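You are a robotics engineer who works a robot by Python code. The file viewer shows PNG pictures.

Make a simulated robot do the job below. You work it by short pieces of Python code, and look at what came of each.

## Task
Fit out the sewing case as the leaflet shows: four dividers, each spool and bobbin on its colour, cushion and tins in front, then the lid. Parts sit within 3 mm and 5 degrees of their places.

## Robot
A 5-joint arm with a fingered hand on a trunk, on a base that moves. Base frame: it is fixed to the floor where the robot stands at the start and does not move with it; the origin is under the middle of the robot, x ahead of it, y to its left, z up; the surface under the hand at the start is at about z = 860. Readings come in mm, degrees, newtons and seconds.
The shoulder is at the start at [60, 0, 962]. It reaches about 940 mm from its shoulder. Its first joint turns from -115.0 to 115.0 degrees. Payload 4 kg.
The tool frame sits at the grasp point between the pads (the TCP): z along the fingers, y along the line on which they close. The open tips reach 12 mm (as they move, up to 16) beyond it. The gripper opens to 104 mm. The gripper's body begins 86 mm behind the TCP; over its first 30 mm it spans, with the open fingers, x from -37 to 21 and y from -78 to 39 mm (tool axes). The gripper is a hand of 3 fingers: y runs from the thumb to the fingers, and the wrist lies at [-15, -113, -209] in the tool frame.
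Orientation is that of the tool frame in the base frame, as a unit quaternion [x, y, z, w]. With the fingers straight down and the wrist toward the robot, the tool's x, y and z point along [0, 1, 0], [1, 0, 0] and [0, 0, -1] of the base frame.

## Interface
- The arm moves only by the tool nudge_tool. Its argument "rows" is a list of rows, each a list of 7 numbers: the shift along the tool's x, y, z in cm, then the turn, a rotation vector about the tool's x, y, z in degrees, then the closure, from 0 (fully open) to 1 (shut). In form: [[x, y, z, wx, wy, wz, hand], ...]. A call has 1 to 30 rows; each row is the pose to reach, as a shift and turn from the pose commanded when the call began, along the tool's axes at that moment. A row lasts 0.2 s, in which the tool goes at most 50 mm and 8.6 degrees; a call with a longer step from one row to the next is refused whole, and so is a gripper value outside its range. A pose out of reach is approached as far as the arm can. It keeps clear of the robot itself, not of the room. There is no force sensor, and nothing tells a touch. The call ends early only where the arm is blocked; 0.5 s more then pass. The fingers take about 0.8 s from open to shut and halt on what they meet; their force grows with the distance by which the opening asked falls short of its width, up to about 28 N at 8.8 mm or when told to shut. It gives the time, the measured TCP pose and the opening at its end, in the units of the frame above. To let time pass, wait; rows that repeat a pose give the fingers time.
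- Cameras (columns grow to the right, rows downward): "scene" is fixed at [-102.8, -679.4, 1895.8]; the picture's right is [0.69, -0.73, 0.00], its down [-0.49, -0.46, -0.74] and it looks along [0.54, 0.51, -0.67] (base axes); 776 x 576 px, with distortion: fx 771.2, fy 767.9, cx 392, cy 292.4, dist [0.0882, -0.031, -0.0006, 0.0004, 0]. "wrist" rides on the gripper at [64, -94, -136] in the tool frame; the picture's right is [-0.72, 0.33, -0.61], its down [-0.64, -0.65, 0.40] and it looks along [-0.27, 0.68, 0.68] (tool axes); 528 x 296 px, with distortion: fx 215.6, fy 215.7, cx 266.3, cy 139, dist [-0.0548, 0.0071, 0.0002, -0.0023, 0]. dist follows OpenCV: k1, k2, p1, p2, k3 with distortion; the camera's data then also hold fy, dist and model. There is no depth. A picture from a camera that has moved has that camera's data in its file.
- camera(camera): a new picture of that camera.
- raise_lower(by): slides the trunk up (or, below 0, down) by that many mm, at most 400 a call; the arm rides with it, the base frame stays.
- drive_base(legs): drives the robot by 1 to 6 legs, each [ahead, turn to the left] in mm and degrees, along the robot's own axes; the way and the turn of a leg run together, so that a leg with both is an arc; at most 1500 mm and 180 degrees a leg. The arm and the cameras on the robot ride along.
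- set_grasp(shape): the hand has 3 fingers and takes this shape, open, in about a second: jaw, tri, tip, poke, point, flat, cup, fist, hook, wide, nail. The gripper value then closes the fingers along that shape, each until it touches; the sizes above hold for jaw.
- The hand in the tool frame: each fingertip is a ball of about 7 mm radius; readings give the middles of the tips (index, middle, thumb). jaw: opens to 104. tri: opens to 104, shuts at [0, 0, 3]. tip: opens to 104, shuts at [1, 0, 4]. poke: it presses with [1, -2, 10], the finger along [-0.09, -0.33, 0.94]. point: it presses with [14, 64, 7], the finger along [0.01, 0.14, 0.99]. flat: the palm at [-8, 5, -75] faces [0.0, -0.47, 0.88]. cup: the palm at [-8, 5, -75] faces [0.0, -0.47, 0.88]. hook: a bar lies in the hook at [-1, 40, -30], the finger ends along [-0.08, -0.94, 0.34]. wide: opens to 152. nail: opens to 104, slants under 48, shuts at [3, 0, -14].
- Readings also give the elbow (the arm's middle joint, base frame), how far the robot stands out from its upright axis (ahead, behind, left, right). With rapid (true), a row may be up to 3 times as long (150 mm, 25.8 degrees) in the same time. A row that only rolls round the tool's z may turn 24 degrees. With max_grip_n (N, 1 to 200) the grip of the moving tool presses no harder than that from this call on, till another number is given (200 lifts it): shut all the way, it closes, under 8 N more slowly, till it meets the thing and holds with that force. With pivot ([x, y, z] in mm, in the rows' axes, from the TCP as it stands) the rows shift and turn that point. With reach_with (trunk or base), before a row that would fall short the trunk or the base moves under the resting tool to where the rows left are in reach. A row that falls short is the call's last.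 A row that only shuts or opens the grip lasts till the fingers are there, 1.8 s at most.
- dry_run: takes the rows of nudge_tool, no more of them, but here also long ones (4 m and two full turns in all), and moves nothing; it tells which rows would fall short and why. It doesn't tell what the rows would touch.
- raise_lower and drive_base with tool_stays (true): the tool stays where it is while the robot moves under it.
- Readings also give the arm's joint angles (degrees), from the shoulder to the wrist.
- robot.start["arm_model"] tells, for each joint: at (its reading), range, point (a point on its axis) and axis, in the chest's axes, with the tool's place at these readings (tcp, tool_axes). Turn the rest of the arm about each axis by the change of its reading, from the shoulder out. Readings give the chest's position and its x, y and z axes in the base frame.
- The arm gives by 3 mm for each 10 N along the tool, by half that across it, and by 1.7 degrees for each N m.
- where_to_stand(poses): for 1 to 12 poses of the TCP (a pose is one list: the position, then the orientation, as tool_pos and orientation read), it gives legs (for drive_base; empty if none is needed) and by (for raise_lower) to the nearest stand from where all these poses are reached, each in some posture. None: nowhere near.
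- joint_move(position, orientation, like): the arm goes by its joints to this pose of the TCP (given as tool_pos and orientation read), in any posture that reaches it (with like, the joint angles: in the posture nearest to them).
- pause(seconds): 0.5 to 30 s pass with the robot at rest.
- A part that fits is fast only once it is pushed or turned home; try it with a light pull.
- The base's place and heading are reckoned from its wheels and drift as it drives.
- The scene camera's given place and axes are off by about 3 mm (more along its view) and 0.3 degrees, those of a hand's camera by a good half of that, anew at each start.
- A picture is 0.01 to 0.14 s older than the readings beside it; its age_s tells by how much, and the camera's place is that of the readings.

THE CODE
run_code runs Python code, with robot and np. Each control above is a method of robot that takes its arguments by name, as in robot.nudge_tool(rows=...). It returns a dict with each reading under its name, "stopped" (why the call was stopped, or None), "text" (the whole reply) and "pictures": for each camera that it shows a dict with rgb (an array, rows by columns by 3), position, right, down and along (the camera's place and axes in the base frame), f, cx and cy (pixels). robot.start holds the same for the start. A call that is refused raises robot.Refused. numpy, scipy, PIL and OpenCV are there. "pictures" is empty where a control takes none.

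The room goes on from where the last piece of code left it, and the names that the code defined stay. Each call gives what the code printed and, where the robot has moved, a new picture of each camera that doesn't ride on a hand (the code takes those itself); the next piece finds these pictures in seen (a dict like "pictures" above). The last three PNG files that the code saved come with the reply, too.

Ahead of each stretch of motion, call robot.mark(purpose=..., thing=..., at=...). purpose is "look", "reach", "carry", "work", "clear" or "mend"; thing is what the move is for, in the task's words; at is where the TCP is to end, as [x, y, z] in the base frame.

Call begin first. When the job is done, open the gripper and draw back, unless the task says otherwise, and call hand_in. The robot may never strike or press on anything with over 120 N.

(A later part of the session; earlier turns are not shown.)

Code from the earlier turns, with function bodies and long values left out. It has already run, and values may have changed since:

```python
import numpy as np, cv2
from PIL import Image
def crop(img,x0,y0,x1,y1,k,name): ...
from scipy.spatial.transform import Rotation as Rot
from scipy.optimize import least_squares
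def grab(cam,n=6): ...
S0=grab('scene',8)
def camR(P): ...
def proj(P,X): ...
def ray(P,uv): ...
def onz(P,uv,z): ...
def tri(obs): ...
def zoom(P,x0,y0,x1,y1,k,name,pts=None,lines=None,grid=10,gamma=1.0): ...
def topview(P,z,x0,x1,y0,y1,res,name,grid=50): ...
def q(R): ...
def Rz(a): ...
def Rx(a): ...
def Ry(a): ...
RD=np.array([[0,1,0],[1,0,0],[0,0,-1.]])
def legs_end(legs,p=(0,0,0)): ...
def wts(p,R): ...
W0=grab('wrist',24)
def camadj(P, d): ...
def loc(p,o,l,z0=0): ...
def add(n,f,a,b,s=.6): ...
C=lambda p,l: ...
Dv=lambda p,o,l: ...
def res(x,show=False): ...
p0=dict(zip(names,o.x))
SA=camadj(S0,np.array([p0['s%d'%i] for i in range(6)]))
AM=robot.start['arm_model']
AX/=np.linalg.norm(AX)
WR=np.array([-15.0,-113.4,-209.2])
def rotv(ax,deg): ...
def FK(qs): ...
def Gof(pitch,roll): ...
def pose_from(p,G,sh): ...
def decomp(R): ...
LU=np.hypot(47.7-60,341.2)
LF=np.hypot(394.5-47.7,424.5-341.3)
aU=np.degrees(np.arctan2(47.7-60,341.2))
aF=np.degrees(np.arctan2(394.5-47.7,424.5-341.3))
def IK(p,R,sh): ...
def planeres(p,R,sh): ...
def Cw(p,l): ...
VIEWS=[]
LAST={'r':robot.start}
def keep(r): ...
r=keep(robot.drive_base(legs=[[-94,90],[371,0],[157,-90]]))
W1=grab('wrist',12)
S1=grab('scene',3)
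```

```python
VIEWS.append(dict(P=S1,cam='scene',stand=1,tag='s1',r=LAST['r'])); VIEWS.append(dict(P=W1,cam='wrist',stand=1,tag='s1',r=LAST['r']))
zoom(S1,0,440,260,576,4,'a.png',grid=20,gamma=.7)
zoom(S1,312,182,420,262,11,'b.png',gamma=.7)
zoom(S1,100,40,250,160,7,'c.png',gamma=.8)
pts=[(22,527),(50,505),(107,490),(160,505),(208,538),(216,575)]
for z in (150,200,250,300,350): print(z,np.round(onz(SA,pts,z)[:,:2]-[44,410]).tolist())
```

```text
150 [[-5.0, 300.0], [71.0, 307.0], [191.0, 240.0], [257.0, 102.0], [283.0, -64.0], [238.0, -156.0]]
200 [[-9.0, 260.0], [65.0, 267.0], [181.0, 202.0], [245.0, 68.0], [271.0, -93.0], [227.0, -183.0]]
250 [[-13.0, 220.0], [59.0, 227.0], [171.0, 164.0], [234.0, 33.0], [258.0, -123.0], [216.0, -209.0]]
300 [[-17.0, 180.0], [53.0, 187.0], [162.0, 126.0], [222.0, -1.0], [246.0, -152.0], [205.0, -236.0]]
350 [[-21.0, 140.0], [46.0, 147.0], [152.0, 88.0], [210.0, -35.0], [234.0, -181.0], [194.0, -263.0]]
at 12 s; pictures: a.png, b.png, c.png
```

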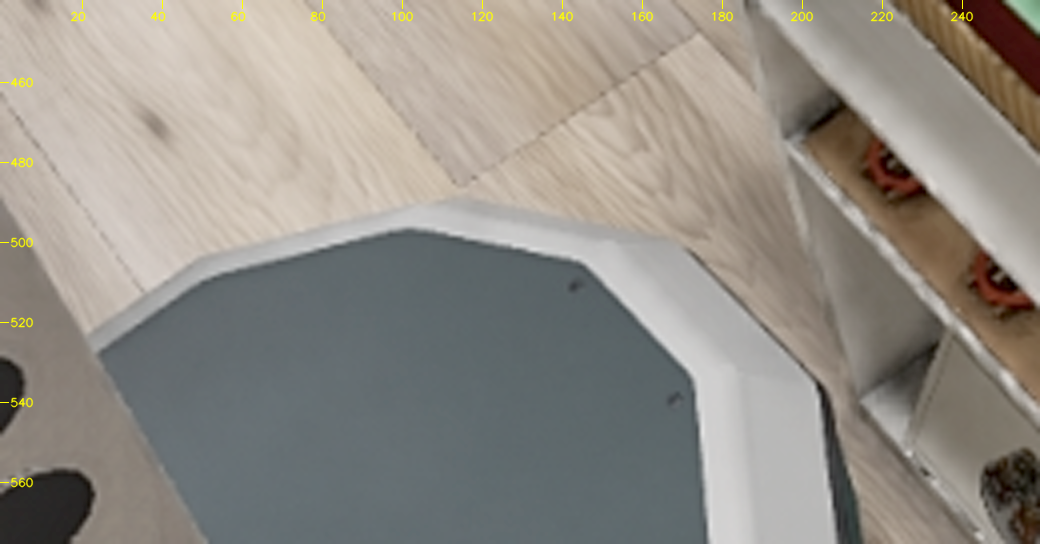

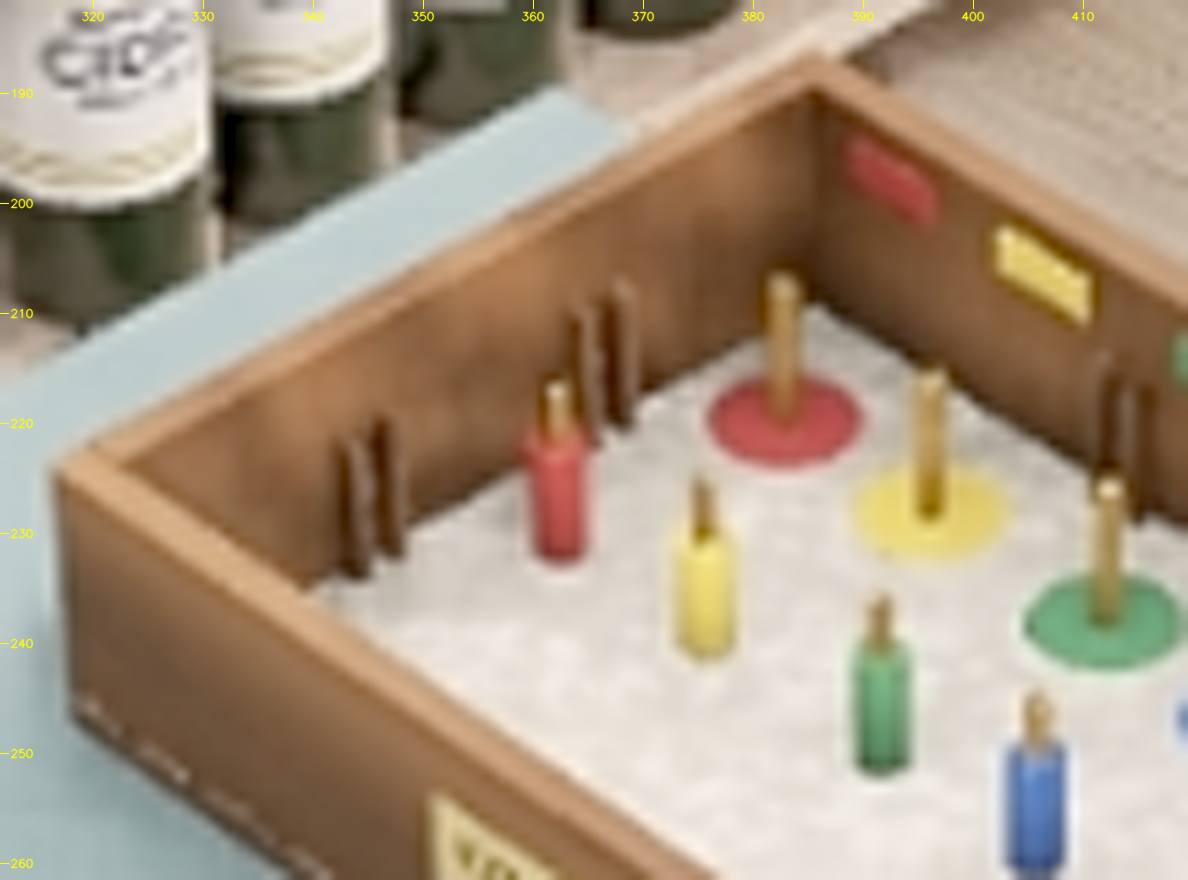

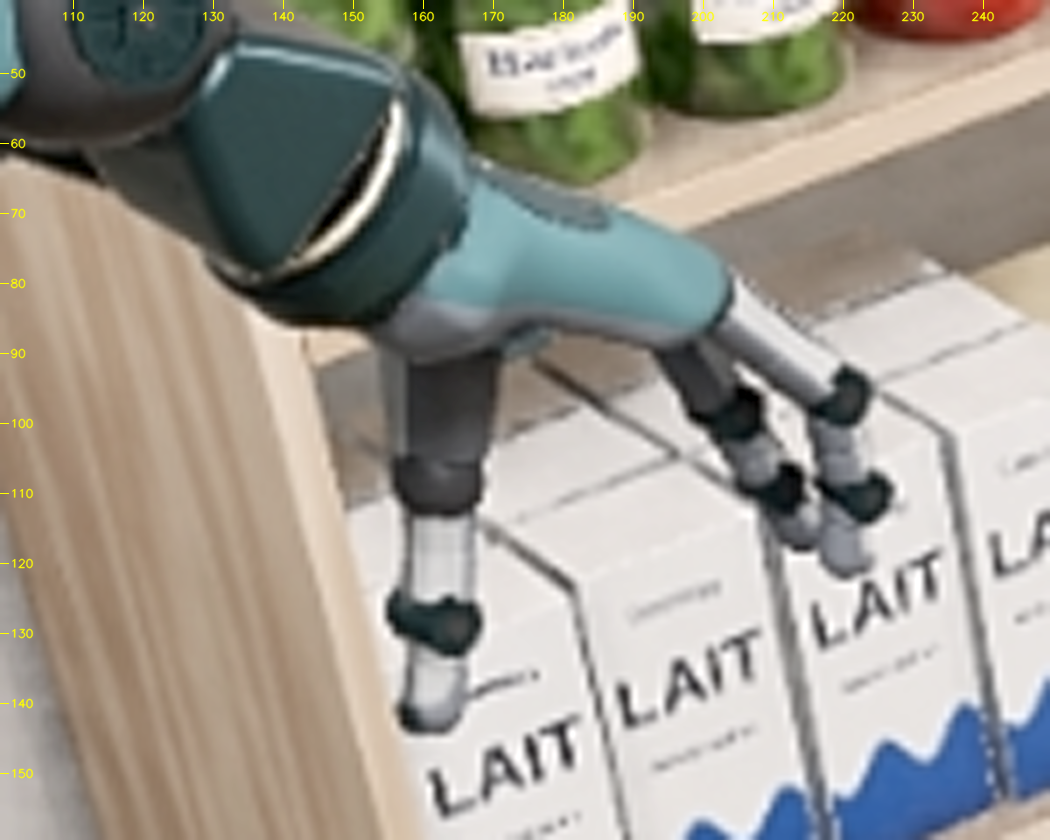

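```python
src=r'''
import numpy as np, cv2, time
from scipy.spatial.transform import Rotation as Rot
def T4(R=None,t=None):
    T=np.eye(4)
    if R is not None: T[:3,:3]=R
    if t is not None: T[:3,3]=t
    return T
def rv(v):
    v=np.radians(np.asarray(v,float)); th=np.linalg.norm(v)
    K=np.array([[0,-v[2],v[1]],[v[2],0,-v[0]],[-v[1],v[0],0]])
    if th<1e-9: return np.eye(3)+K
    return np.eye(3)+np.sin(th)/th*K+(1-np.cos(th))/th**2*K@K
def RZ(a): return rv([0,0,a])
class Trk:
    def __init__(s,d): s.d=d; s.u=set()
    def __getitem__(s,k): s.u.add(k); return s.d[k]
def D6(p,n): return T4(rv([p[n+'3'],p[n+'4'],p[n+'5']]),[p[n+'0'],p[n+'1'],p[n+'2']])
def baseT(p,s): return T4(RZ(p['B%da'%s]),[p['B%dx'%s],p['B%dy'%s],0])
def toolT(p,k):
    st=STA[k]; N=st['T']; n='k%d_'%k
    return baseT(p,st['stand'])@T4(rv([p[n+'3'],p[n+'4'],p[n+'5']])@N[:3,:3],N[:3,3]+[p[n+'0'],p[n+'1'],p[n+'2']])
def camT(p,v):
    if v['cam']=='scene':
        return T4(rv([p['s3'],p['s4'],p['s5']])@SCN[:3,:3],SCN[:3,3]+[p['s0'],p['s1'],p['s2']])
    return toolT(p,v['k'])@T4(rv([p['w3'],p['w4'],p['w5']])@MNT[:3,:3],MNT[:3,3]+[p['w0'],p['w1'],p['w2']])
def caseT(p,c): return T4(RZ(p[c+'a']),[p[c+'x'],p[c+'y'],p['zt']])
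def placeT(p,pl,v):
    if pl[0]=='board': o=pl[1]; return T4(RZ(p[o+'a']) if pl[2] else None,[p[o+'x'],p[o+'y'],p['zb']])
    if pl[0]=='held': return toolT(p,v['k'])@pl[2]@D6(p,pl[1])
    if pl[0]=='case': return caseT(p,v['case'])@T4(t=[0,0,p['tf']])@pl[2]@D6(p,pl[1])
    if pl[0]=='free': return pl[2]@D6(p,pl[1])
    if pl[0]=='caseself': return caseT(p,v['case'])
    if pl[0]=='world': return np.eye(4)
def box(x0,x1,y0,y1,z0,z1,g=None): return ('box',np.array([(x1-x0)/2,(y1-y0)/2,(z1-z0)/2]),np.array([(x1+x0)/2,(y1+y0)/2,(z1+z0)/2]),g)
def cyl(x,y,r,z0,z1,g=None): return ('cyl',np.array([r,r,(z1-z0)/2]),np.array([x,y,(z1+z0)/2]),g)
def sph(x,y,z,r,rz=None,g=None): return ('sph',np.array([r,r,rz or r]),np.array([x,y,z]),g)
def build(p,name,pl,v):
    T=placeT(p,pl,v); pr=SHAPE[name](p)
    H=np.array([a[1] for a in pr]); Cn=np.array([a[2] for a in pr])
    A=np.concatenate([T[None,:3,:3]*H[:,None,:],(Cn@T[:3,:3].T+T[:3,3])[:,:,None]],2)
    return pr,A
def pix(P,c):
    x=c[...,0]/c[...,2]; y=c[...,1]/c[...,2]; k1,k2,p1,p2,k3=P['dist']
    r2=x*x+y*y; d=1+k1*r2+k2*r2**2
    return np.stack([P['f']*(x*d+2*p1*x*y+p2*(r2+2*x*x))+P['cx'],P['fy']*(y*d+p1*(r2+2*y*y)+2*p2*x*y)+P['cy']],-1)
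RAYS={}
def rays(P,cam,ss):
    if (cam,ss) not in RAYS:
        h,w=P['rgb'].shape[:2]
        u=((np.arange(w*ss)+.5)/ss-.5).astype(np.float32); vv=((np.arange(h*ss)+.5)/ss-.5).astype(np.float32)
        xd,yd=np.meshgrid((u-P['cx'])/P['f'],(vv-P['cy'])/P['fy']); xd=xd.astype(np.float32); yd=yd.astype(np.float32); x=xd.copy(); y=yd.copy(); k1,k2,p1,p2,k3=[float(a) for a in P['dist']]
        for i in range(12):
            r2=x*x+y*y; d=1+k1*r2+k2*r2*r2
            x,y=(xd-2*p1*x*y-p2*(r2+2*x*x))/d,(yd-p1*(r2+2*y*y)-2*p2*x*y)/d
        RAYS[cam,ss]=np.stack([x,y,np.ones_like(x)],0)
    return RAYS[cam,ss]
g_=np.linspace(-1,1,5); CORN=np.array([[a,b,c,1] for a in g_ for b in g_ for c in(-1,1)]).T
def render(P,cam,ss,roi,prims):
    x0,y0,x1,y1=roi; RY=rays(P,cam,ss)[:,y0*ss:y1*ss,x0*ss:x1*ss]; h,w=RY.shape[1:]
    Z=np.full((h,w),1e5,np.float32); Lb=np.zeros((h,w),np.int16); Id=np.full((h,w),-1,np.int16); Sh=np.zeros((h,w),np.float32)
    for j,(kind,A,lab) in enumerate(prims):
        c=(A@CORN).T
        if c[:,2].max()<5: continue
        if c[:,2].min()<5: a0,b0,a1,b1=0,0,w,h
        else:
            n=c[:,:2]/c[:,2:]; n=np.clip(n,[-1.6,-1.0],[1.6,1.0]); uv=pix(P,np.c_[n,np.ones(len(n))])
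            a0=max(0,int((uv[:,0].min()-x0-3)*ss)); a1=min(w,int((uv[:,0].max()-x0+4)*ss)); b0=max(0,int((uv[:,1].min()-y0-3)*ss)); b1=min(h,int((uv[:,1].max()-y0+4)*ss))
            if a1<=a0 or b1<=b0: continue
        Mi=np.linalg.inv(A[:,:3]); o=(-Mi@A[:,3]); Mi=Mi.astype(np.float32 if kind=='box' else np.float64); o=[float(a) for a in o]
        r=RY[:,b0:b1,a0:a1]; d=[Mi[i,0]*r[0]+Mi[i,1]*r[1]+Mi[i,2] for i in range(3)]; s=None
        with np.errstate(all='ignore'):
            if kind=='box':
                tn=[];tf=[]
                for i in range(3):
                    iv=1/d[i]; a=-o[i]*iv; b=np.abs(iv); tn.append(a-b); tf.append(a+b)
                t=np.maximum(np.maximum(tn[0],tn[1]),tn[2]); ok=(t<np.minimum(np.minimum(tf[0],tf[1]),tf[2]))&(t>0)
                f=(t==tn[1])*np.int16(1); f[t==tn[2]]=2
            elif kind=='cyl':
                a=d[0]**2+d[1]**2; b=o[0]*d[0]+o[1]*d[1]; cc=o[0]**2+o[1]**2-1; q=np.sqrt(b*b-a*cc)
                t0=(-b-q)/a; t1=(-b+q)/a; iv=1/d[2]; zn=-o[2]*iv-np.abs(iv); zf=-o[2]*iv+np.abs(iv)
                t=np.maximum(t0,zn); ok=(t<np.minimum(t1,zf))&(t>0); f=np.where(zn>t0,2,3).astype(np.int16)
                s=np.where(f==3,(o[0]*d[1]-o[1]*d[0])/np.sqrt(a),0)
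            else:
                a=d[0]**2+d[1]**2+d[2]**2; b=o[0]*d[0]+o[1]*d[1]+o[2]*d[2]; cc=o[0]**2+o[1]**2+o[2]**2-1
                t=(-b-np.sqrt(b*b-a*cc))/a; ok=t>0; f=np.full(t.shape,3,np.int16); s=(o[0]*d[1]-o[1]*d[0])/np.sqrt(d[0]**2+d[1]**2)
            ok&=t<Z[b0:b1,a0:a1]
        Z[b0:b1,a0:a1][ok]=t[ok]; Lb[b0:b1,a0:a1][ok]=lab*4+f[ok]; Id[b0:b1,a0:a1][ok]=j
        Sh[b0:b1,a0:a1][ok]=0 if s is None else s[ok]
    return RY,Z,Lb,Id,Sh
def step(n): return 0.01
def scene_prims(p,v,free=None):
    def camprims(pp,name,pl):
        Ci=np.linalg.inv(camT(pp,v)); pr,A=build(pp,name,pl,v); B=np.einsum('ij,njk->nik',Ci[:3,:3],A); B[:,:,3]+=Ci[:3,3]; return pr,B
    prims=[];der=[];labs={};own=[]
    for name,pl in v['state'].items():
        t=Trk(p); pr,B=camprims(t,name,pl); dd={}
        if free is not None and name not in v.get('passive',()) and name not in PASSIVE:
            for n in t.u:
                if n in free:
                    q=dict(p); q[n]+=0.01; dd[n]=(camprims(q,name,pl)[1]-B)/0.01
        for i,a in enumerate(pr):
            key=(name,a[3] if a[3] is not None else i); lab=labs.setdefault(key,len(labs)+1)
            prims.append((a[0],B[i],lab)); der.append({n:d[i] for n,d in dd.items() if np.abs(d[i]).max()>1e-6}); own.append(name)
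    return prims,der,own
def roi_of(v):
    if 'roi' in v: return v['roi']
    return (150,150,530,540) if v['cam']=='scene' else (0,0,400,296)
PSF={'scene':0.6,'wrist':1.0}
def linearize(p,v,free,extra=0.6,T=12,ss=None,show=None):
    P=v['P']; cam=v['cam']; roi=roi_of(v); x0,y0,x1,y1=roi
    if ss is None: ss=(4 if cam=='scene' else 3) if extra<1 else (2 if extra<2.5 else 1)
    prims,der,own=scene_prims(p,v,free)
    RY,Z,Lb,Id,Sh=render(P,cam,ss,roi,prims)
    sig=np.hypot(PSF[cam],extra); m=int(np.ceil(2.7*sig))
    img=P['f32']; img=(cv2.GaussianBlur(img,(0,0),extra) if extra>0 else img)[y0:y1,x0:x1]
    mask=viewmask(p,v); mask=cv2.dilate(mask.astype(np.uint8),cv2.getStructuringElement(cv2.MORPH_ELLIPSE,(2*int(1.5*sig)+1,)*2))[y0:y1,x0:x1]>0
    names=sorted({n for d in der for n in d}); ix={n:i for i,n in enumerate(names)}
    # boundaries
    BY=[];BX=[];BD=[];BF=[];BI=[]
    for ax in (0,1):
        yy,xx=np.nonzero(Lb[:,:-1]!=Lb[:,1:]) if ax==0 else np.nonzero(Lb[:-1]!=Lb[1:])
        y2=yy+ax; x2=xx+1-ax; za=Z[yy,xx]; zb=Z[y2,x2]; ia=Id[yy,xx]; ib=Id[y2,x2]
        near=np.abs(za-zb)<4*np.minimum(za,zb)/P['f']/ss
        first=np.where(near,ia>=ib,za<zb); oy=np.where(first,yy,y2); ox=np.where(first,xx,x2)
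        I=Id[oy,ox]; c=(RY[:,oy,ox]*Z[oy,ox]).T.astype(float); F=np.zeros((len(I),len(names)),np.float32)
        u0=pix(P,c)[:,ax]; Jp=np.stack([(pix(P,c+e*.01)[:,ax]-u0)/.01 for e in np.eye(3)],1)
        for j in np.unique(I):
            if j<0 or not der[j]: continue
            s=np.nonzero(I==j)[0]; A=prims[j][1]; u=np.c_[(c[s]-A[:,3])@np.linalg.inv(A[:,:3]).T,np.ones(len(s))]
            O=(Jp[s][:,:,None]*u[:,None,:]).reshape(len(s),12)
            F[np.ix_(s,[ix[n] for n in der[j]])]=O@np.array([d.ravel() for d in der[j].values()]).T
        BY.append(yy);BX.append(xx);BD.append(np.full(len(yy),ax));BF.append(F);BI.append(I)
    BY,BX,BD,BF,BI=[np.concatenate(a) for a in (BY,BX,BD,BF,BI)]
    act=np.abs(BF).max(1)>0 if len(names) else np.zeros(len(BY),bool)
    BY,BX,BD,BF,BI=BY[act],BX[act],BD[act],BF[act],BI[act]
    n=(T+2*m)*ss; sp=(np.arange(n)+.5)/ss-.5-m
    s2=np.sqrt(max(sig**2-1/(12*ss*ss),.05))
    Kf=lambda s:np.exp(-.5*((np.arange(T)[:,None]-s[None])/s2)**2)
    nr=Kf(sp).sum(1,keepdims=True); K=(Kf(sp)/nr).astype(np.float32); Kh=(Kf(sp+.5/ss)/nr).astype(np.float32)
    gx,gy=np.meshgrid((sp-(T-1)/2)/T,(sp-(T-1)/2)/T); gx=gx.astype(np.float32); gy=gy.astype(np.float32)
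    H=np.zeros((len(names),)*2); g=np.zeros(len(names)); model=img*0.35; tiles=[]
    for ty in range(m,y1-y0-T-m+1,T):
        sy=(ty-m)*ss; rowsel=np.nonzero((BY>=sy)&(BY<sy+n-1))[0]
        if not len(rowsel): continue
        for tx in range(m,x1-x0-T-m+1,T):
            sx=(tx-m)*ss; s=rowsel[(BX[rowsel]>=sx)&(BX[rowsel]<sx+n-1)]
            if len(s)<2*ss: continue
            by=BY[s]-sy; bx=BX[s]-sx
            if ((by>=m*ss)&(by<(m+T)*ss)&(bx>=m*ss)&(bx<(m+T)*ss)).sum()<2*ss: continue
            ok=~mask[ty:ty+T,tx:tx+T].ravel()
            if ok.sum()<T*T*.3: continue
            L=Lb[sy:sy+n,sx:sx+n]; S=Sh[sy:sy+n,sx:sx+n]; Bs=[];rg=[]
            for l in np.unique(L):
                b=(L==l).astype(np.float32); cnt=b.sum(); Bs.append(b); rg.append(.02)
                if cnt>4*ss*ss:
                    Bs+=[b*(gx-(gx*b).sum()/cnt),b*(gy-(gy*b).sum()/cnt)]; rg+=[.35,.35]
                    if l%4==3: Bs+=[b*S,b*(S*S-.33)]; rg+=[.2,.5]
            Bs=np.array(Bs); A=(K@Bs@K.T).reshape(len(Bs),-1).T[ok].astype(float); y=img[ty:ty+T,tx:tx+T].reshape(-1,3)[ok].astype(float); mu=y.mean(0); y=y-mu
            rg=np.array(rg)**2; rg[rg<.001]=.01
            Ni=np.linalg.inv(A.T@A+np.diag(rg)); co=Ni@(A.T@y); r=y-A@co
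            d=BD[s]; dc=np.clip((Bs[:,by,bx]-Bs[:,by+d,bx+1-d]).T@co,-200,200)
            Ky=np.where(d==1,Kh[:,by],K[:,by]); Kx=np.where(d==0,Kh[:,bx],K[:,bx]); Wt=(Ky[:,None,:]*Kx[None,:,:]).reshape(T*T,-1)[ok]
            F=BF[s]; u=np.nonzero(np.abs(F).max(0)>0)[0]; F=np.c_[F[:,u],d==0,d==1]*ss
            J=(Wt@(dc[:,:,None]*F[:,None,:]).reshape(len(s),-1)); AJ=A.T@J; Jr=J-A@(Ni@AJ)
            nu=F.shape[1]; J=J.reshape(-1,nu); Ht=J.T@Jr.reshape(-1,nu); Ht=(Ht+Ht.T)/2; gt=J.T@r.ravel()
            H2=Ht[-2:,-2:]; lam=np.linalg.eigvalsh(H2)[-1]
            if lam<1: continue
            sh=np.linalg.solve(H2+np.eye(2)*(.05*lam+1),gt[-2:]); ssq=(r**2).sum(); left=max(ssq-sh@gt[-2:],.1*ssq)
            # per-tile position variance (px^2): floor + unexplained residual
            var=(.06*sig)**2+ (left+ok.sum()*3*.5)/lam*.25
            e2=(sh@H2@sh)/lam
            w=1/(var*lam)/(1+e2/(var*4+(.15*sig)**2))
            H[np.ix_(u,u)]+=w*Ht[:-2,:-2]; g[u]+=w*gt[:-2]
            mm=model[ty:ty+T,tx:tx+T].reshape(-1,3).copy(); mm[ok]=A@co+mu; model[ty:ty+T,tx:tx+T]=mm.reshape(T,T,3)
            tiles.append((x0+tx+T/2-.5,y0+ty+T/2-.5,sh[0],sh[1],np.sqrt(var),ssq/(3*ok.sum()),np.bincount(BI[s]).argmax()))
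    v['lin']=dict(names=names,H=H,g=g,x=np.array([p[n] for n in names]),tiles=np.array(tiles),own=own)
    if show is not None: show.update(model=model,img=img,Lb=Lb,ss=ss,roi=roi,mask=mask)
    return v['lin']
def solve(p,views,free,damp=0):
    names=sorted(free); ix={n:i for i,n in enumerate(names)}; N=len(names); H=np.zeros((N,N)); g=np.zeros(N); x=np.array([p[n] for n in names])
    for n in names:
        m,s=PRI[n]; H[ix[n],ix[n]]+=1/s**2; g[ix[n]]+=(m-p[n])/s**2
    for co,m,s in LINKS:
        r=m-sum(c*p[n] for n,c in co.items()); ii=[(ix[n],c) for n,c in co.items() if n in ix]
        for i,c in ii:
            g[i]+=c*r/s**2
            for j,c2 in ii: H[i,j]+=c*c2/s**2
    for v in views:
        if 'lin' not in v: continue
        l=v['lin']; dx=np.array([p[n] for n in l['names']])-l['x']; gg=l['g']-l['H']@dx
        a=[i for i,n in enumerate(l['names']) if n in ix]; b=[ix[l['names'][i]] for i in a]; w=v.get('wt',1)
        H[np.ix_(b,b)]+=w*l['H'][np.ix_(a,a)]; g[b]+=w*gg[a]
    Cv=np.linalg.inv(H); d=Cv@g
    for n,dd in zip(names,d): p[n]+=dd
    return dict(zip(names,d)),dict(zip(names,np.sqrt(np.abs(np.diag(Cv))))),(names,Cv)
def camP(p,v):
    T=camT(p,v); Q=dict(v['P']); Q['position']=T[:3,3]; Q['right'],Q['down'],Q['along']=T[:3,:3].T; return Q
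def overlay(p,v,roi,k,name,gamma=1.,side=False,mask=True):
    x0,y0,x1,y1=roi; prims,_,_=scene_prims(p,v); ss=4
    RY,Z,Lb,Id,Sh=render(v['P'],v['cam'],ss,roi,prims)
    c=zoom(v['P'],x0,y0,x1,y1,k,None,grid=20,gamma=gamma); c0=c.copy()
    L=cv2.resize(Lb,(c.shape[1],c.shape[0]),interpolation=cv2.INTER_NEAREST); e=np.zeros(L.shape,bool); e[:,:-1]|=L[:,:-1]!=L[:,1:]; e[:-1]|=L[:-1]!=L[1:]
    M=cv2.resize(viewmask(p,v)[y0:y1,x0:x1].astype(np.uint8),(c.shape[1],c.shape[0]),interpolation=cv2.INTER_NEAREST)>0
    if mask: e&=~M
    c[e]=(c[e]*.35+np.array([0,255,0])*.65).astype(np.uint8)
    em=np.zeros(L.shape,bool); em[:,:-1]|=M[:,:-1]!=M[:,1:]; em[:-1]|=M[:-1]!=M[1:]; c[em]=(255,0,255)
    if side: c=np.concatenate([c0,c],1)
    if name: Image.fromarray(c).save(name)
    return c
'''
open('vis.py','w').write(src); exec(src)
SCN=T4(camR(S0).T,S0['position'])
Rm=np.mean([RD.T@camR(W0).T,RD.T@camR(W1).T],0); u_,_,vt_=np.linalg.svd(Rm); MNT=T4(u_@vt_,[64,-94,-136.])
PAR={};PRI={};LINKS=[];STA=[];PASSIVE=set();SHAPE={}
def par(n,v,s,m=None): PAR[n]=float(v); PRI[n]=(float(v if m is None else m),s)
for i in range(6):
    par('s%d'%i,p0['s%d'%i],[3,3,4,.3,.3,.3][i],0); par('w%d'%i,0,[1.8,1.8,1.8,.2,.2,.2][i],0)
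for n,v in p0.items():
    if n[0] in 'sw' and n[1].isdigit(): continue
    par(n,v,10)
for n,v,s in [('tw_',8,2),('tdv',5,1),('rdisc',14,2),('rpeg',2.7,1),('hpeg',34,5),('rpost',5,1),('hpost',26,4),('rpin',2,1),('hpin',38,4),('sx',30,3),('sy',45.7,3),('ribg',3.5,1.5),('ribw',3,1),('ribd',5,2),('ribh',30,6),
  ('tagw',12,3),('tagz0',44,4),('tagz1',54,4),('labw',33,5),('labz0',24,5),('labz1',44,5),('rs',14.5,2),('rstop',13.5,2),('rsh',3,1),('rb',11,2),('rbh',2.7,1),('rbc',8.5,2),('tbf',1.8,1),('nw',3.3,1),('nd',16.5,3),
  ('hol',102,8),('hos',60,8),('how',9,3),('hot',5,2),('hoh',8,3),('tl2',33.5,2),('tw2',20.5,2),('tlip',8,3),('tin',.8,.5),('BOx',513,15),('BOy',55,15),('BOa',-3.1,2),('BOl',333,15),('BOw',140,15)]: par(n,v,s)
COL='RYGBKP'
def pegy(p,i): return [p['y3'],p['y2'],p['y1'],-p['y1'],-p['y2'],-p['y3']][i]
def sh_case(p):
    X=p['D']/2;Y=p['L']/2;t=p['tw_'];H=p['H'];f=p['tf'];xi=X-t;yi=Y-t
    L=[box(-xi,xi,-yi,yi,0,f,'floor'),box(-X,-xi,-Y,Y,0,H,'wf'),box(xi,X,-Y,Y,0,H,'wb'),box(-xi,xi,yi,Y,0,H-.001,'wl'),box(-xi,xi,-Y,-yi,0,H-.001,'wr')]
    g,w,d,h=p['ribg'],p['ribw'],p['ribd'],f+p['ribh']
    for s in(-1,1):
        for a,b in((g,g+w),(-g-w,-g)):
            c=s*p['sx']; L+=[box(c+a,c+b,yi-d,yi,f,h),box(c+a,c+b,-yi,-yi+d,f,h)]
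            c=s*p['sy']; L+=[box(xi-d,xi,c+a,c+b,f,h),box(-xi,-xi+d,c+a,c+b,f,h)]
    for i in range(6):
        y=pegy(p,i)
        L+=[cyl(p['px'],y,p['rdisc'],f,f+.3),cyl(p['px'],y,p['rpeg'],f,f+p['hpeg']-p['rpeg'],'pg%d'%i),sph(p['px'],y,f+p['hpeg']-p['rpeg'],p['rpeg'],g='pg%d'%i),
            cyl(p['bx'],y,p['rpost'],f,f+p['hpost']),cyl(p['bx'],y,p['rpin'],f,f+p['hpin']-p['rpin'],'pn%d'%i),sph(p['bx'],y,f+p['hpin']-p['rpin'],p['rpin'],g='pn%d'%i),box(xi-.3,xi,y-p['tagw'],y+p['tagw'],p['tagz0'],p['tagz1'])]
    L.append(box(-X-.3,-X,-p['labw'],p['labw'],p['labz0'],p['labz1']))
    return L
def sh_div(long):
    def f(p):
        Y=(p['Ll'] if long else p['Ls'])/2;t=p['tdv']/2;h=p['hd'];c=p['sy'] if long else p['sx'];w=p['nw'];d=p['nd']
        z0,z1=(0,h-d) if long else (d,h)
        return [box(-t,t,-Y,-c-w,0,h,'d'),box(-t,t,-c+w,c-w,0,h,'d'),box(-t,t,c+w,Y,0,h,'d'),box(-t,t,-c-w,-c+w,z0,z1,'d'),box(-t,t,c-w,c+w,z0,z1,'d')]
    return f
def sh_hold(long):
    def f(p):
        c=p['hol'] if long else p['hos'];w=p['how'];t=p['tdv']/2+.5
        return [box(min(s*t,s*(t+p['hot'])),max(s*t,s*(t+p['hot'])),e*c-w,e*c+w,0,p['hoh']) for s in(-1,1) for e in(-1,1)]
    return f
def sh_spool(p): return [cyl(0,0,p['rs'],0,p['hs']-1),cyl(0,0,p['rstop'],p['hs']-1.5,p['hs']),cyl(0,0,p['rsh'],p['hs']-1,p['hs']+.05)]
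def sh_bob(p): return [cyl(0,0,p['rb'],0,p['tbf']),cyl(0,0,p['rbc'],0,p['hb']-.1),cyl(0,0,p['rb'],p['hb']-p['tbf'],p['hb']),cyl(0,0,p['rbh'],p['hb']-1,p['hb']+.05)]
def sh_tin(p):
    X,Y,h,i=p['tw2'],p['tl2'],p['ht'],p['tin']; a,b=p['tw']/2,p['tl']/2; e=.7
    return [box(-X+i,X-i,-Y+i,Y-i,0,h-1),box(-X,X,-Y,Y,h-p['tlip'],h),box(-a-e,a+e,-b-e,b+e,h-1,h+.03),box(-a+e,a-e,-b+e,b-e,h-1,h+.06)]
SHAPE.update(case=sh_case,L1=sh_div(1),L2=sh_div(1),S1=sh_div(0),S2=sh_div(0),hL1=sh_hold(1),hL2=sh_hold(1),hS1=sh_hold(0),hS2=sh_hold(0),TB=sh_tin,TG=sh_tin,
  table=lambda p:[box(300,930,-700,425,p['zt']-20,p['zt'])],board=lambda p:[box(-p['BOw'],p['BOw'],-p['BOl'],p['BOl'],p['zt']-p['zb'],0)])
STATE={'table':('world',),'board':('board','BO',1),'case':('caseself',)}
PASSIVE.add('table')
for o in('L1','L2','S1','S2'): STATE['h'+o]=('board',o,1); STATE[o]=('board',o,1)
for o in('TB','TG'): STATE[o]=('board',o,1)
for c in COL: SHAPE['sp'+c]=sh_spool; SHAPE['bo'+c]=sh_bob; STATE['sp'+c]=('board','sp'+c,0); STATE['bo'+c]=('board','bo'+c,0)
print(np.round([onz(SA,a,868) for a in [(161,307.3),(520.3,424.3),(401,527)]],1))
```

```text
[[ 386.5  388.1  868. ]
 [ 627.7 -286.5  868. ]
 [ 353.3 -270.1  868. ]]
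at 12 s; pictures: none, as the robot has not moved
```

```python
a=np.array([386.5,388.1]);b=np.array([627.7,-286.5]); par('BOx',(a+b)[0]/2,10); par('BOy',(a+b)[1]/2,10); par('BOl',330,10); par('BOw',139,10)
def new_stand(s,x,y,a,sp=6,sa=.6):
    par('B%dx'%s,x,sp); par('B%dy'%s,y,sp); par('B%da'%s,a,sa)
def new_station(stand,T,r,sp=.5,sa=.1):
    k=len(STA); STA.append(dict(stand=stand,T=T.copy(),r=r))
    for i in range(6): par('k%d_%d'%(k,i),0,sp if i<3 else sa)
    return k
new_stand(0,0,0,0,.01,.001); new_stand(1,44.4,409.3,-.03)
T0=T4(RD,[507.7,14.6,1177.2])
new_station(0,T0,robot.start); new_station(1,T0,LAST['r'])
for v in VIEWS: v['k']=v['stand']; v['state']=dict(STATE); v['case']='c'
HM={104:[[(528,128),(488,140),(470,122),(400,102),(370,96),(340,88),(325,90),(315,102),(290,110),(265,128),(264,138),(275,143),(277,150),(288,154),(274,178),(268,197),(259,208),(238,223),(230,224),(222,242),(209,252),(208,268),(216,275),(226,274),(238,261),(251,264),(261,254),(263,247),(278,239),(293,238),(310,222),(354,201),(370,232),(400,262),(428,285),(434,296),(528,296)]]}
def capsule(M,Q,a,b,r):
    for t in np.linspace(0,1,max(2,int(np.linalg.norm(np.subtract(a,b))/(r*.3)))):
        X=np.asarray(a)*(1-t)+np.asarray(b)*t; d=(X-Q['position'])@Q['along']
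        if d>20:
            c=(X-Q['position'])@camR(Q).T
            if abs(c[0]/c[2])<1.5 and abs(c[1]/c[2])<1.2:
                u=proj(Q,X); cv2.circle(M,(int(u[0]),int(u[1])),int(r*Q['f']/d+1),1,-1)
def viewmask(p,v):
    P=v['P']; M=np.zeros(P['rgb'].shape[:2],np.uint8); r=STA[v['k']]['r']
    if v['cam']=='wrist':
        key=v.get('hm') or min([k for k in HM if not isinstance(k,str)],key=lambda k:abs(k-r['width']))
        for poly in HM[key]: cv2.fillPoly(M,[np.array(poly,np.int32)],1)
    else:
        Q=camP(p,v); T=toolT(p,v['k']); X=lambda l:T[:3,:3]@np.array(l,float)+T[:3,3]
        B=baseT(p,STA[v['k']]['stand']); ch=np.array(r['chest position']); ca=np.array(r['chest axes'])
        el=ca@(np.array(r['elbow'])-ch); el=B[:3,:3]@el+B[:3,3]+[0,0,ch[2]]; sh=B[:3,:3]@[60,0,ch[2]]+B[:3,3]
        capsule(M,Q,sh,el,85); capsule(M,Q,el,X(WR),72); capsule(M,Q,X(WR),X([-15,-65,-145]),58); capsule(M,Q,X([-12,-60,-135]),X([-8,-5,-95]),40)
        ft=np.array(r['fingertips'])
        for t,b in zip(ft,[(10,10,-85),(-20,10,-85),(0,-42,-95)]):
            sg=-1 if b[1]<-20 else 1; kn=np.array([t[0]*.7+b[0]*.3,t[1]+sg*KN,-28])
            capsule(M,Q,X(t),X(kn),9.5); capsule(M,Q,X(kn),X((kn+b)/2+[0,sg*8,0]),14); capsule(M,Q,X((kn+b)/2+[0,sg*8,0]),X(b),16)
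    for poly in v.get('mask',[]): cv2.fillPoly(M,[np.array(poly,np.int32)],1)
    return M>0
KN=4
LEAF=[(437,343),(505,192),(735,322),(628,493)]
for v in VIEWS:
    if v['cam']=='scene': v['mask']=[LEAF]
t=time.time()
overlay(PAR,VIEWS[2],(250,175,490,440),4,'a.png'); overlay(PAR,VIEWS[1],(0,0,330,296),3,'b.png'); overlay(PAR,VIEWS[3],(130,100,380,296),4,'c.png'); print(time.time()-t)
```

```text
4.999603271484375
at 12 s; pictures: a.png, b.png, c.png
```

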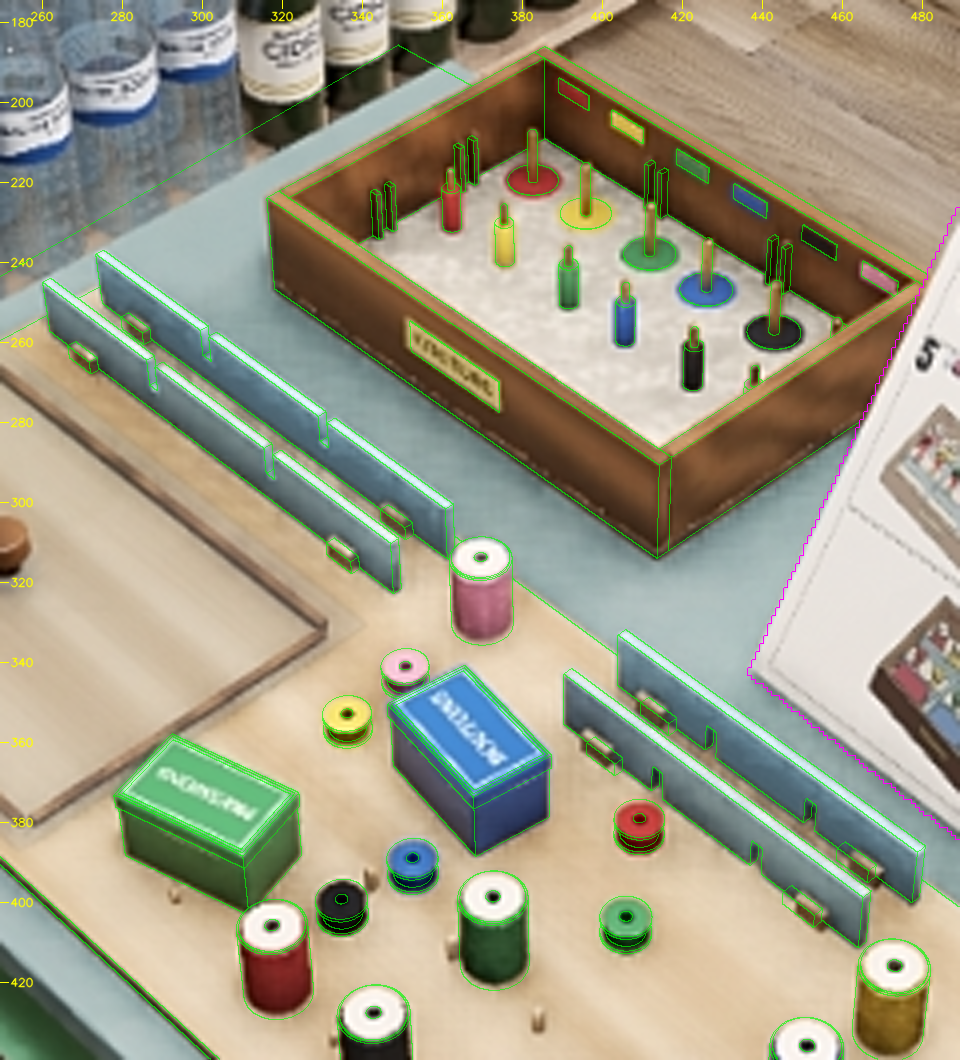

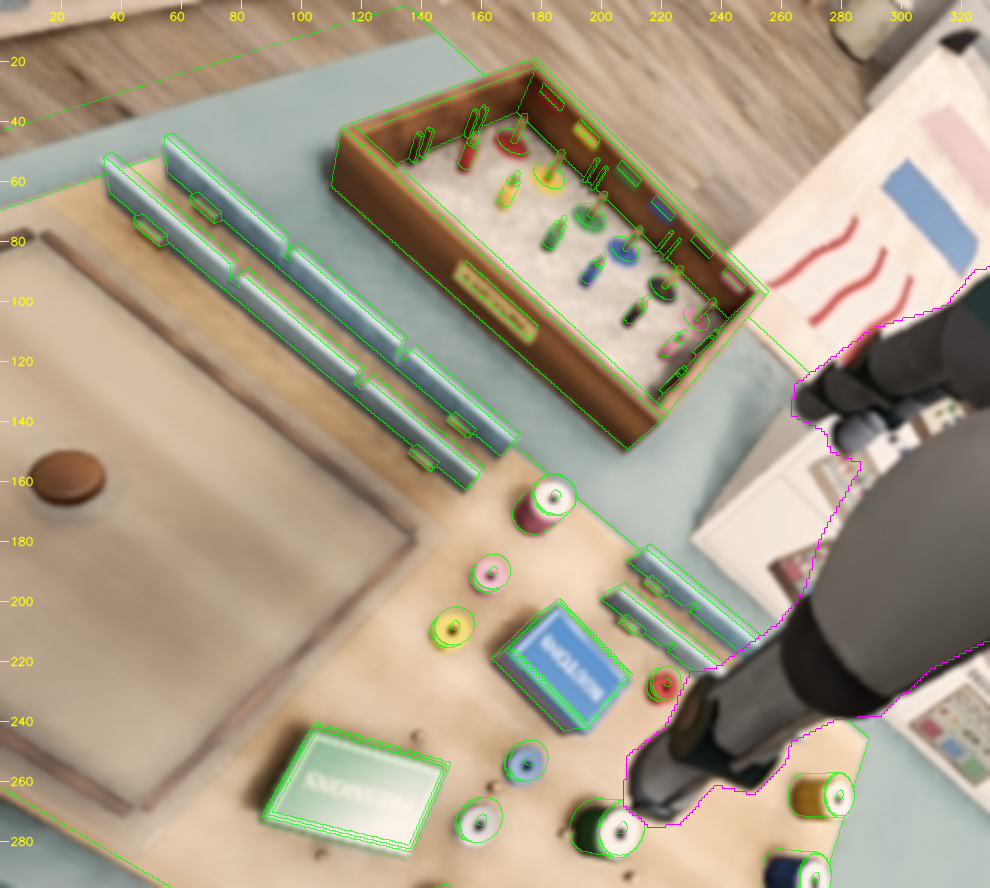

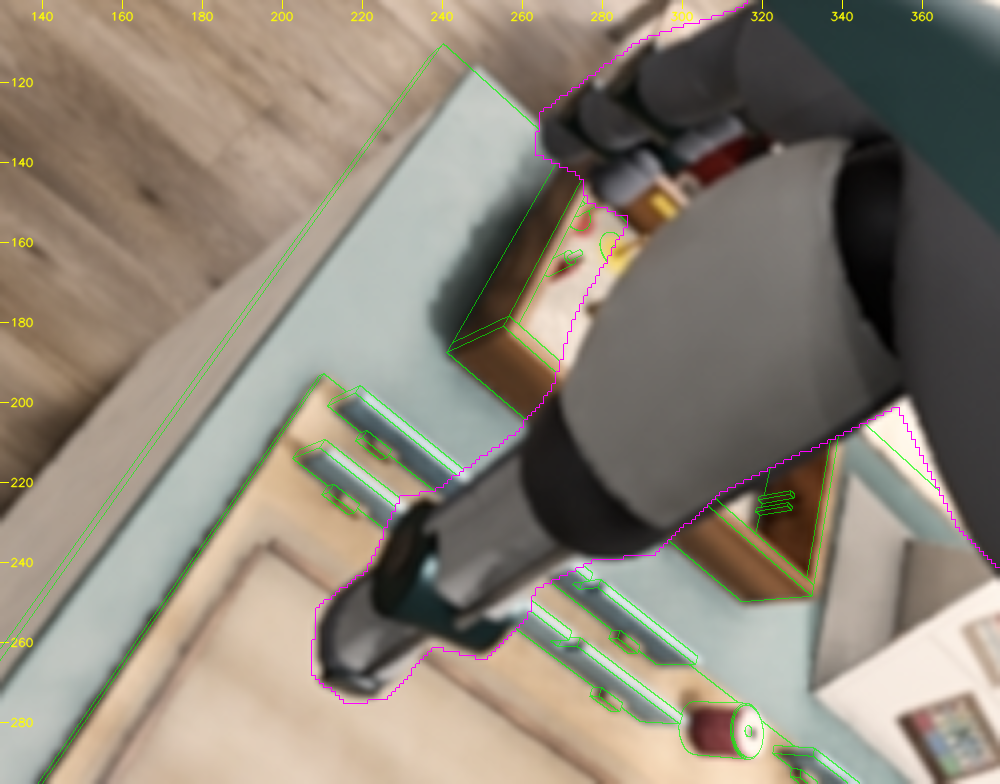

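```python
print(np.round([onz(SA,a,861.5) for a in [(362.5,189.3),(141.5,309),(409,575)]],1))
print('lid',np.round([onz(SA,a,872) for a in [(173.5,306.5),(247.5,266.5),(331.5,331.5),(256.5,381.5)]],1), 'knob',tri([(SA,(249.8,307.6)),(camP(PAR,VIEWS[1]),(22.5,157))]))
print('cush base bottom',np.round([onz(SA,a,868) for a in [(380.8,474.6),(422.2,485.2)]],1), 'top',np.round([onz(SA,a,888) for a in [(380.6,464.3),(422.6,475),(429,454.5)]],1))
par('TAx',361.5,10); par('TAy',418,10); par('TAa',-4,1); par('TAd',572,20)
SHAPE['table']=lambda p:[box(0,p['TAd'],-1100,0,p['zt']-p['zb']-25,p['zt']-p['zb'])]
PASSIVE.clear(); STATE['table']=('board','TA',1)
```

```text
[[ 941.4  392.2  861.5]
 [ 361.5  418.   861.5]
 [ 309.  -326.   861.5]]
lid [[402.  368.5 872. ]
 [574.3 358.7 872. ]
 [561.4  97.2 872. ]
 [387.4 103.5 872. ]] knob (array([479.91099227, 229.73741963, 904.56974975]), [array([-0.2,  0. ]), array([ 0.4, -0. ])])
cush base bottom [[ 398.4 -185.7  868. ]
 [ 428.2 -245.7  868. ]] top [[ 402.  -182.1  888. ]
 [ 431.9 -242.6  888. ]
 [ 467.2 -225.   888. ]]
at 12 s; pictures: none, as the robot has not moved
```

```python
par('TAd',580,10); par('TAa',-3.3,1)
for n,v,s in [('LDx',481,5),('LDy',231,5),('LDa',-3,2),('lpx',88,4),('lpy',133,4),('lpw',3.5,1.5),('lph',5,2),('lgap',4,2),('rk',13,2),('hk',36,4),('hk0',26,4),('rkn',6.5,2),
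  ('CUx',432,5),('CUy',-205,5),('CUa',26.5,3),('cuw',20,2),('cul',33.5,2),('cuh',22,4)]: par(n,v,s)
def sh_lid(p):
    X,Y,w,h,g=p['lpx'],p['lpy'],p['lpw'],p['lph'],p['lgap']
    return [box(X-w,X,-Y+g,Y-g,0,h),box(-X,-X+w,-Y+g,Y-g,0,h),box(-X+g,X-g,Y-w,Y,0,h),box(-X+g,X-g,-Y,-Y+w,0,h),cyl(0,0,p['rkn'],h+3,p['hk']-1),cyl(0,0,p['rk'],p['hk0'],p['hk'])]
for n,v,s in [('cpx',12,3),('cpy',24,3),('cpr',9,2),('cph',36,4)]: par(n,v,s)
def sh_cush(p):
    X,Y,h=p['cuw'],p['cul'],p['cuh']; a,b,r,H=p['cpx'],p['cpy'],p['cpr'],p['cph']
    L=[box(-X,X,-Y,Y,0,h)]
    return L
SHAPE['LD']=sh_lid; SHAPE['CU']=sh_cush; STATE['LD']=('board','LD',1); STATE['CU']=('board','CU',1)
CUM=[(383,456),(386,446),(392,441.5),(402,442),(422,447),(427,453),(427,460),(422,471),(417,473.5),(390,467),(383,461)]
for v in VIEWS:
    v['state']=dict(STATE)
    if v['cam']=='scene': v['mask']=[LEAF,CUM]
VIEWS[1]['mask']=[[(228,179),(262,140),(420,120),(420,290),(330,280)]]
VIEWS[3]['mask']=[[(330,273),(338,200),(450,200),(450,296),(355,296)]]
VIEWS[0]['wt']=.3
def fit(views,free,sched=(0.6,0.6),allviews=None,quiet=False):
    for ex in sched:
        t=time.time()
        for v in views: linearize(PAR,v,free,extra=ex,T=12 if ex<1 else (16 if ex<2.5 else 28))
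        d,sd,cv=solve(PAR,VIEWS if allviews is None else allviews,free)
        big=sorted(d,key=lambda n:-abs(d[n])/sd[n])[:5]
        if not quiet: print('ex',ex,'%.1fs'%(time.time()-t),[ '%d/%.2f'%(len(v['lin']['tiles']),np.median(np.hypot(*v['lin']['tiles'][:,2:4].T))) for v in views],' '.join('%s%+.2f'%(n,d[n]) for n in big))
    global SD,COV; SD=sd; COV=cv
    return sd
def show(ns): print(', '.join('%s %.2f(%.2f)'%(n,PAR[n],SD.get(n,0)) for n in ns))
pose_free={n for n in PAR if n[0] in 'wB' and n[1].isdigit()}|{n for n in PAR if n[0]=='k' and n[1].isdigit()}
fit([VIEWS[1],VIEWS[3]],pose_free,(1.5,1.5))
fit(VIEWS,set(PAR),(1.2,.6,.6,.6))
show(PAR)
```

```text
ex 1.5 1.6s ['182/1.70', '60/0.83'] w3-0.14 w0-1.06 w4+0.12 B1x-0.89 B1y-1.51
ex 1.5 1.1s ['183/0.93', '60/0.86'] w2-0.92 w1+0.61 B1x-0.63 k0_2+0.26 w4+0.04
ex 1.2 4.3s ['257/0.50', '180/0.64', '270/0.50', '60/0.82'] lpw+3.79 rstop-1.13 lpx+2.11 rs-0.69 rdisc+1.36
ex 0.6 6.4s ['418/0.20', '320/0.34', '434/0.20', '109/0.40'] tdv-1.13 lph-1.12 hos+1.16 rbh-0.71 rs-0.23
ex 0.6 6.3s ['419/0.15', '319/0.31', '436/0.15', '108/0.45'] rbc-0.20 lpw-0.22 hoh+0.36 hs+0.23 tl+0.40
ex 0.6 5.0s ['417/0.15', '320/0.31', '435/0.15', '108/0.47'] lpw-0.28 tl+0.32 BOl+0.44 L+0.37 BOw+0.16
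s0 1.40(2.02), w0 0.42(1.27), s1 -2.40(1.97), w1 1.03(1.27), s2 -2.91(2.04), w2 -0.69(1.61), s3 -0.07(0.04), w3 -0.00(0.09), s4 0.48(0.03), w4 0.08(0.08), s5 -0.28(0.13), w5 0.04(0.14), zt 860.09(1.94), zb 866.39(1.91), cx 813.63(1.57), cy 160.91(1.62), ca -3.32(0.14), L 289.05(0.58), D 198.77(0.46), H 62.36(0.22), tf 6.74(0.28), px 60.23(0.30), bx -0.34(0.23), y1 21.09(0.18), y2 70.38(0.22), y3 112.52(0.32), L1x 609.11(1.46), L1y 228.20(1.45), L1a -3.23(0.14), L2x 643.04(1.48), L2y 226.16(1.48), L2a -3.24(0.14), S1x 589.84(1.31), S1y -112.67(1.33), S1a -3.26(0.15), S2x 623.70(1.34), S2y -114.57(1.36), S2a -3.22(0.15), Ll 269.76(0.70), Ls 179.68(0.58), hd 33.97(0.16), hs 43.20(0.24), hb 11.52(0.26), ht 42.00(0.36), TBx 534.25(1.28), TBy -20.61(1.28), TBa -11.92(0.34), TGx 432.57(1.26), TGy 35.41(1.25), TGa 11.80(0.27), tl 61.72(0.40), tw 35.37(0.26), spPx 613.90(1.34), spPy 49.15(1.36), spGx 472.96(1.25), spGy -95.50(1.26), spYx 557.09(1.35), spYy -238.47(1.33), spBx 502.85(1.32), spBy -237.83(1.30), spRx 401.56(1.25), spRy -39.37(1.26), spKx 398.64(1.24), spKy -101.65(1.25), boPx 562.18(1.32), boPy 47.78(1.32), boYx 523.27(1.30), boYy 45.92(1.29), boBx 483.46(1.27), boBy -36.39(1.27), boKx 446.55(1.25), boKy -30.66(1.25), boRx 566.20(1.31), boRy -92.96(1.32), boGx 521.97(1.29), boGy -125.28(1.28), tw_ 8.77(0.15), tdv 5.16(0.14), rdisc 15.52(0.18), rpeg 3.10(0.30), hpeg 35.11(0.71), rpost 5.42(0.15), hpost 26.47(0.89), rpin 2.31(0.35), hpin 39.62(0.54), sx 30.15(0.28), sy 45.28(0.25), ribg 3.29(0.43), ribw 3.56(0.60), ribd 5.50(0.44), ribh 33.67(0.97), tagw 12.35(0.31), tagz0 45.07(0.41), tagz1 55.66(0.46), labw 35.60(0.51), labz0 26.11(0.69), labz1 48.39(0.84), rs 13.53(0.08), rstop 12.42(0.15), rsh 3.02(0.19), rb 10.42(0.12), rbh 2.69(0.23), rbc 9.93(0.15), tbf 0.61(0.46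), nw 2.61(0.16), nd 17.05(0.65), hol 100.54(0.31), hos 65.36(0.29), how 8.03(0.19), hot 3.93(0.16), hoh 10.08(0.38), tl2 33.85(0.21), tw2 20.66(0.18), tlip 8.03(1.32), tin 1.19(0.17), BOx 506.11(1.29), BOy 53.01(1.28), BOa -3.21(0.13), BOl 331.98(0.61), BOw 139.36(0.28), B0x 0.00(0.01), B0y -0.00(0.01), B0a 0.00(0.00), B1x 42.80(1.28), B1y 414.41(1.73), B1a -0.25(0.14), k0_0 0.09(0.49), k0_1 -0.00(0.49), k0_2 0.18(0.45), k0_3 -0.03(0.08), k0_4 -0.00(0.08), k0_5 0.00(0.09), k1_0 -0.01(0.50), k1_1 0.04(0.50), k1_2 -0.13(0.45), k1_3 0.05(0.08), k1_4 0.01(0.08), k1_5 -0.02(0.10), TAx 361.54(1.66), TAy 423.82(1.54), TAa -3.07(0.13), TAd 578.54(1.33), LDx 480.74(1.42), LDy 233.62(1.36), LDa -3.24(0.14), lpx 90.26(0.21), lpy 135.58(0.30), lpw 6.73(0.19), lph 3.76(0.29), lgap 5.95(0.33), rk 12.60(0.14), hk 31.49(0.44), hk0 22.05(0.90), rkn 5.87(0.86), CUx 429.35(1.47), CUy -206.06(1.33), CUa 26.21(0.36), cuw 20.34(0.87), cul 33.72(0.27), cuh 23.88(0.54), cpx 12.00(3.00), cpy 24.00(3.00), cpr 9.00(2.00), cph 36.00(4.00)
at 12 s; pictures: none, as the robot has not moved
```

```python
for v in (VIEWS[2],VIEWS[1]):
    cam=v['cam']; old=PSF[cam]; f0=v['P']['f32']
    for gam in (1.0,1.6,2.2):
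        v['P']['f32']=(255*(f0/255)**gam).astype(np.float32); out=[]
        for s in ((.4,.55,.7) if cam=='scene' else (.8,1.0,1.2,1.4)):
            PSF[cam]=s; l=linearize(PAR,v,set(PAR)); t=l['tiles']; out.append('%.2f: %.3f %.3f %.1f'%(s,np.median(t[:,4]),np.median(np.hypot(t[:,2],t[:,3])),np.median(t[:,5])))
        print(cam,gam,out)
    PSF[cam]=old; v['P']['f32']=f0
sh={}; linearize(PAR,VIEWS[1],set(PAR),show=sh); a=np.concatenate([sh['img'][:,:300],sh['model'][:,:300]],1); Image.fromarray(cv2.resize(np.clip(a,0,255).astype(np.uint8),None,fx=2.5,fy=2.5,interpolation=cv2.INTER_CUBIC)).save('a.png')
sh={}; linearize(PAR,VIEWS[2],set(PAR),show=sh); a=np.concatenate([sh['img'][20:280,150:340],sh['model'][20:280,150:340]],1); Image.fromarray(cv2.resize(np.clip(a,0,255).astype(np.uint8),None,fx=4,fy=4,interpolation=cv2.INTER_CUBIC)).save('b.png')
```

```text
scene 1.0 ['0.40: 0.215 0.120 18.9', '0.55: 0.244 0.135 18.9', '0.70: 0.280 0.159 22.8']
scene 1.6 ['0.40: 0.221 0.122 23.2', '0.55: 0.244 0.135 22.5', '0.70: 0.287 0.163 26.2']
scene 2.2 ['0.40: 0.240 0.144 24.9', '0.55: 0.261 0.153 23.8', '0.70: 0.303 0.186 27.0']
wrist 1.0 ['0.80: 0.313 0.267 11.4', '1.00: 0.348 0.296 11.1', '1.20: 0.410 0.338 12.5', '1.40: 0.484 0.380 14.8']
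wrist 1.6 ['0.80: 0.331 0.269 14.0', '1.00: 0.359 0.296 14.4', '1.20: 0.414 0.333 16.0', '1.40: 0.483 0.366 19.0']
wrist 2.2 ['0.80: 0.356 0.281 14.5', '1.00: 0.381 0.324 14.8', '1.20: 0.448 0.353 16.9', '1.40: 0.518 0.406 19.3']
at 12 s; pictures: a.png, b.png
```

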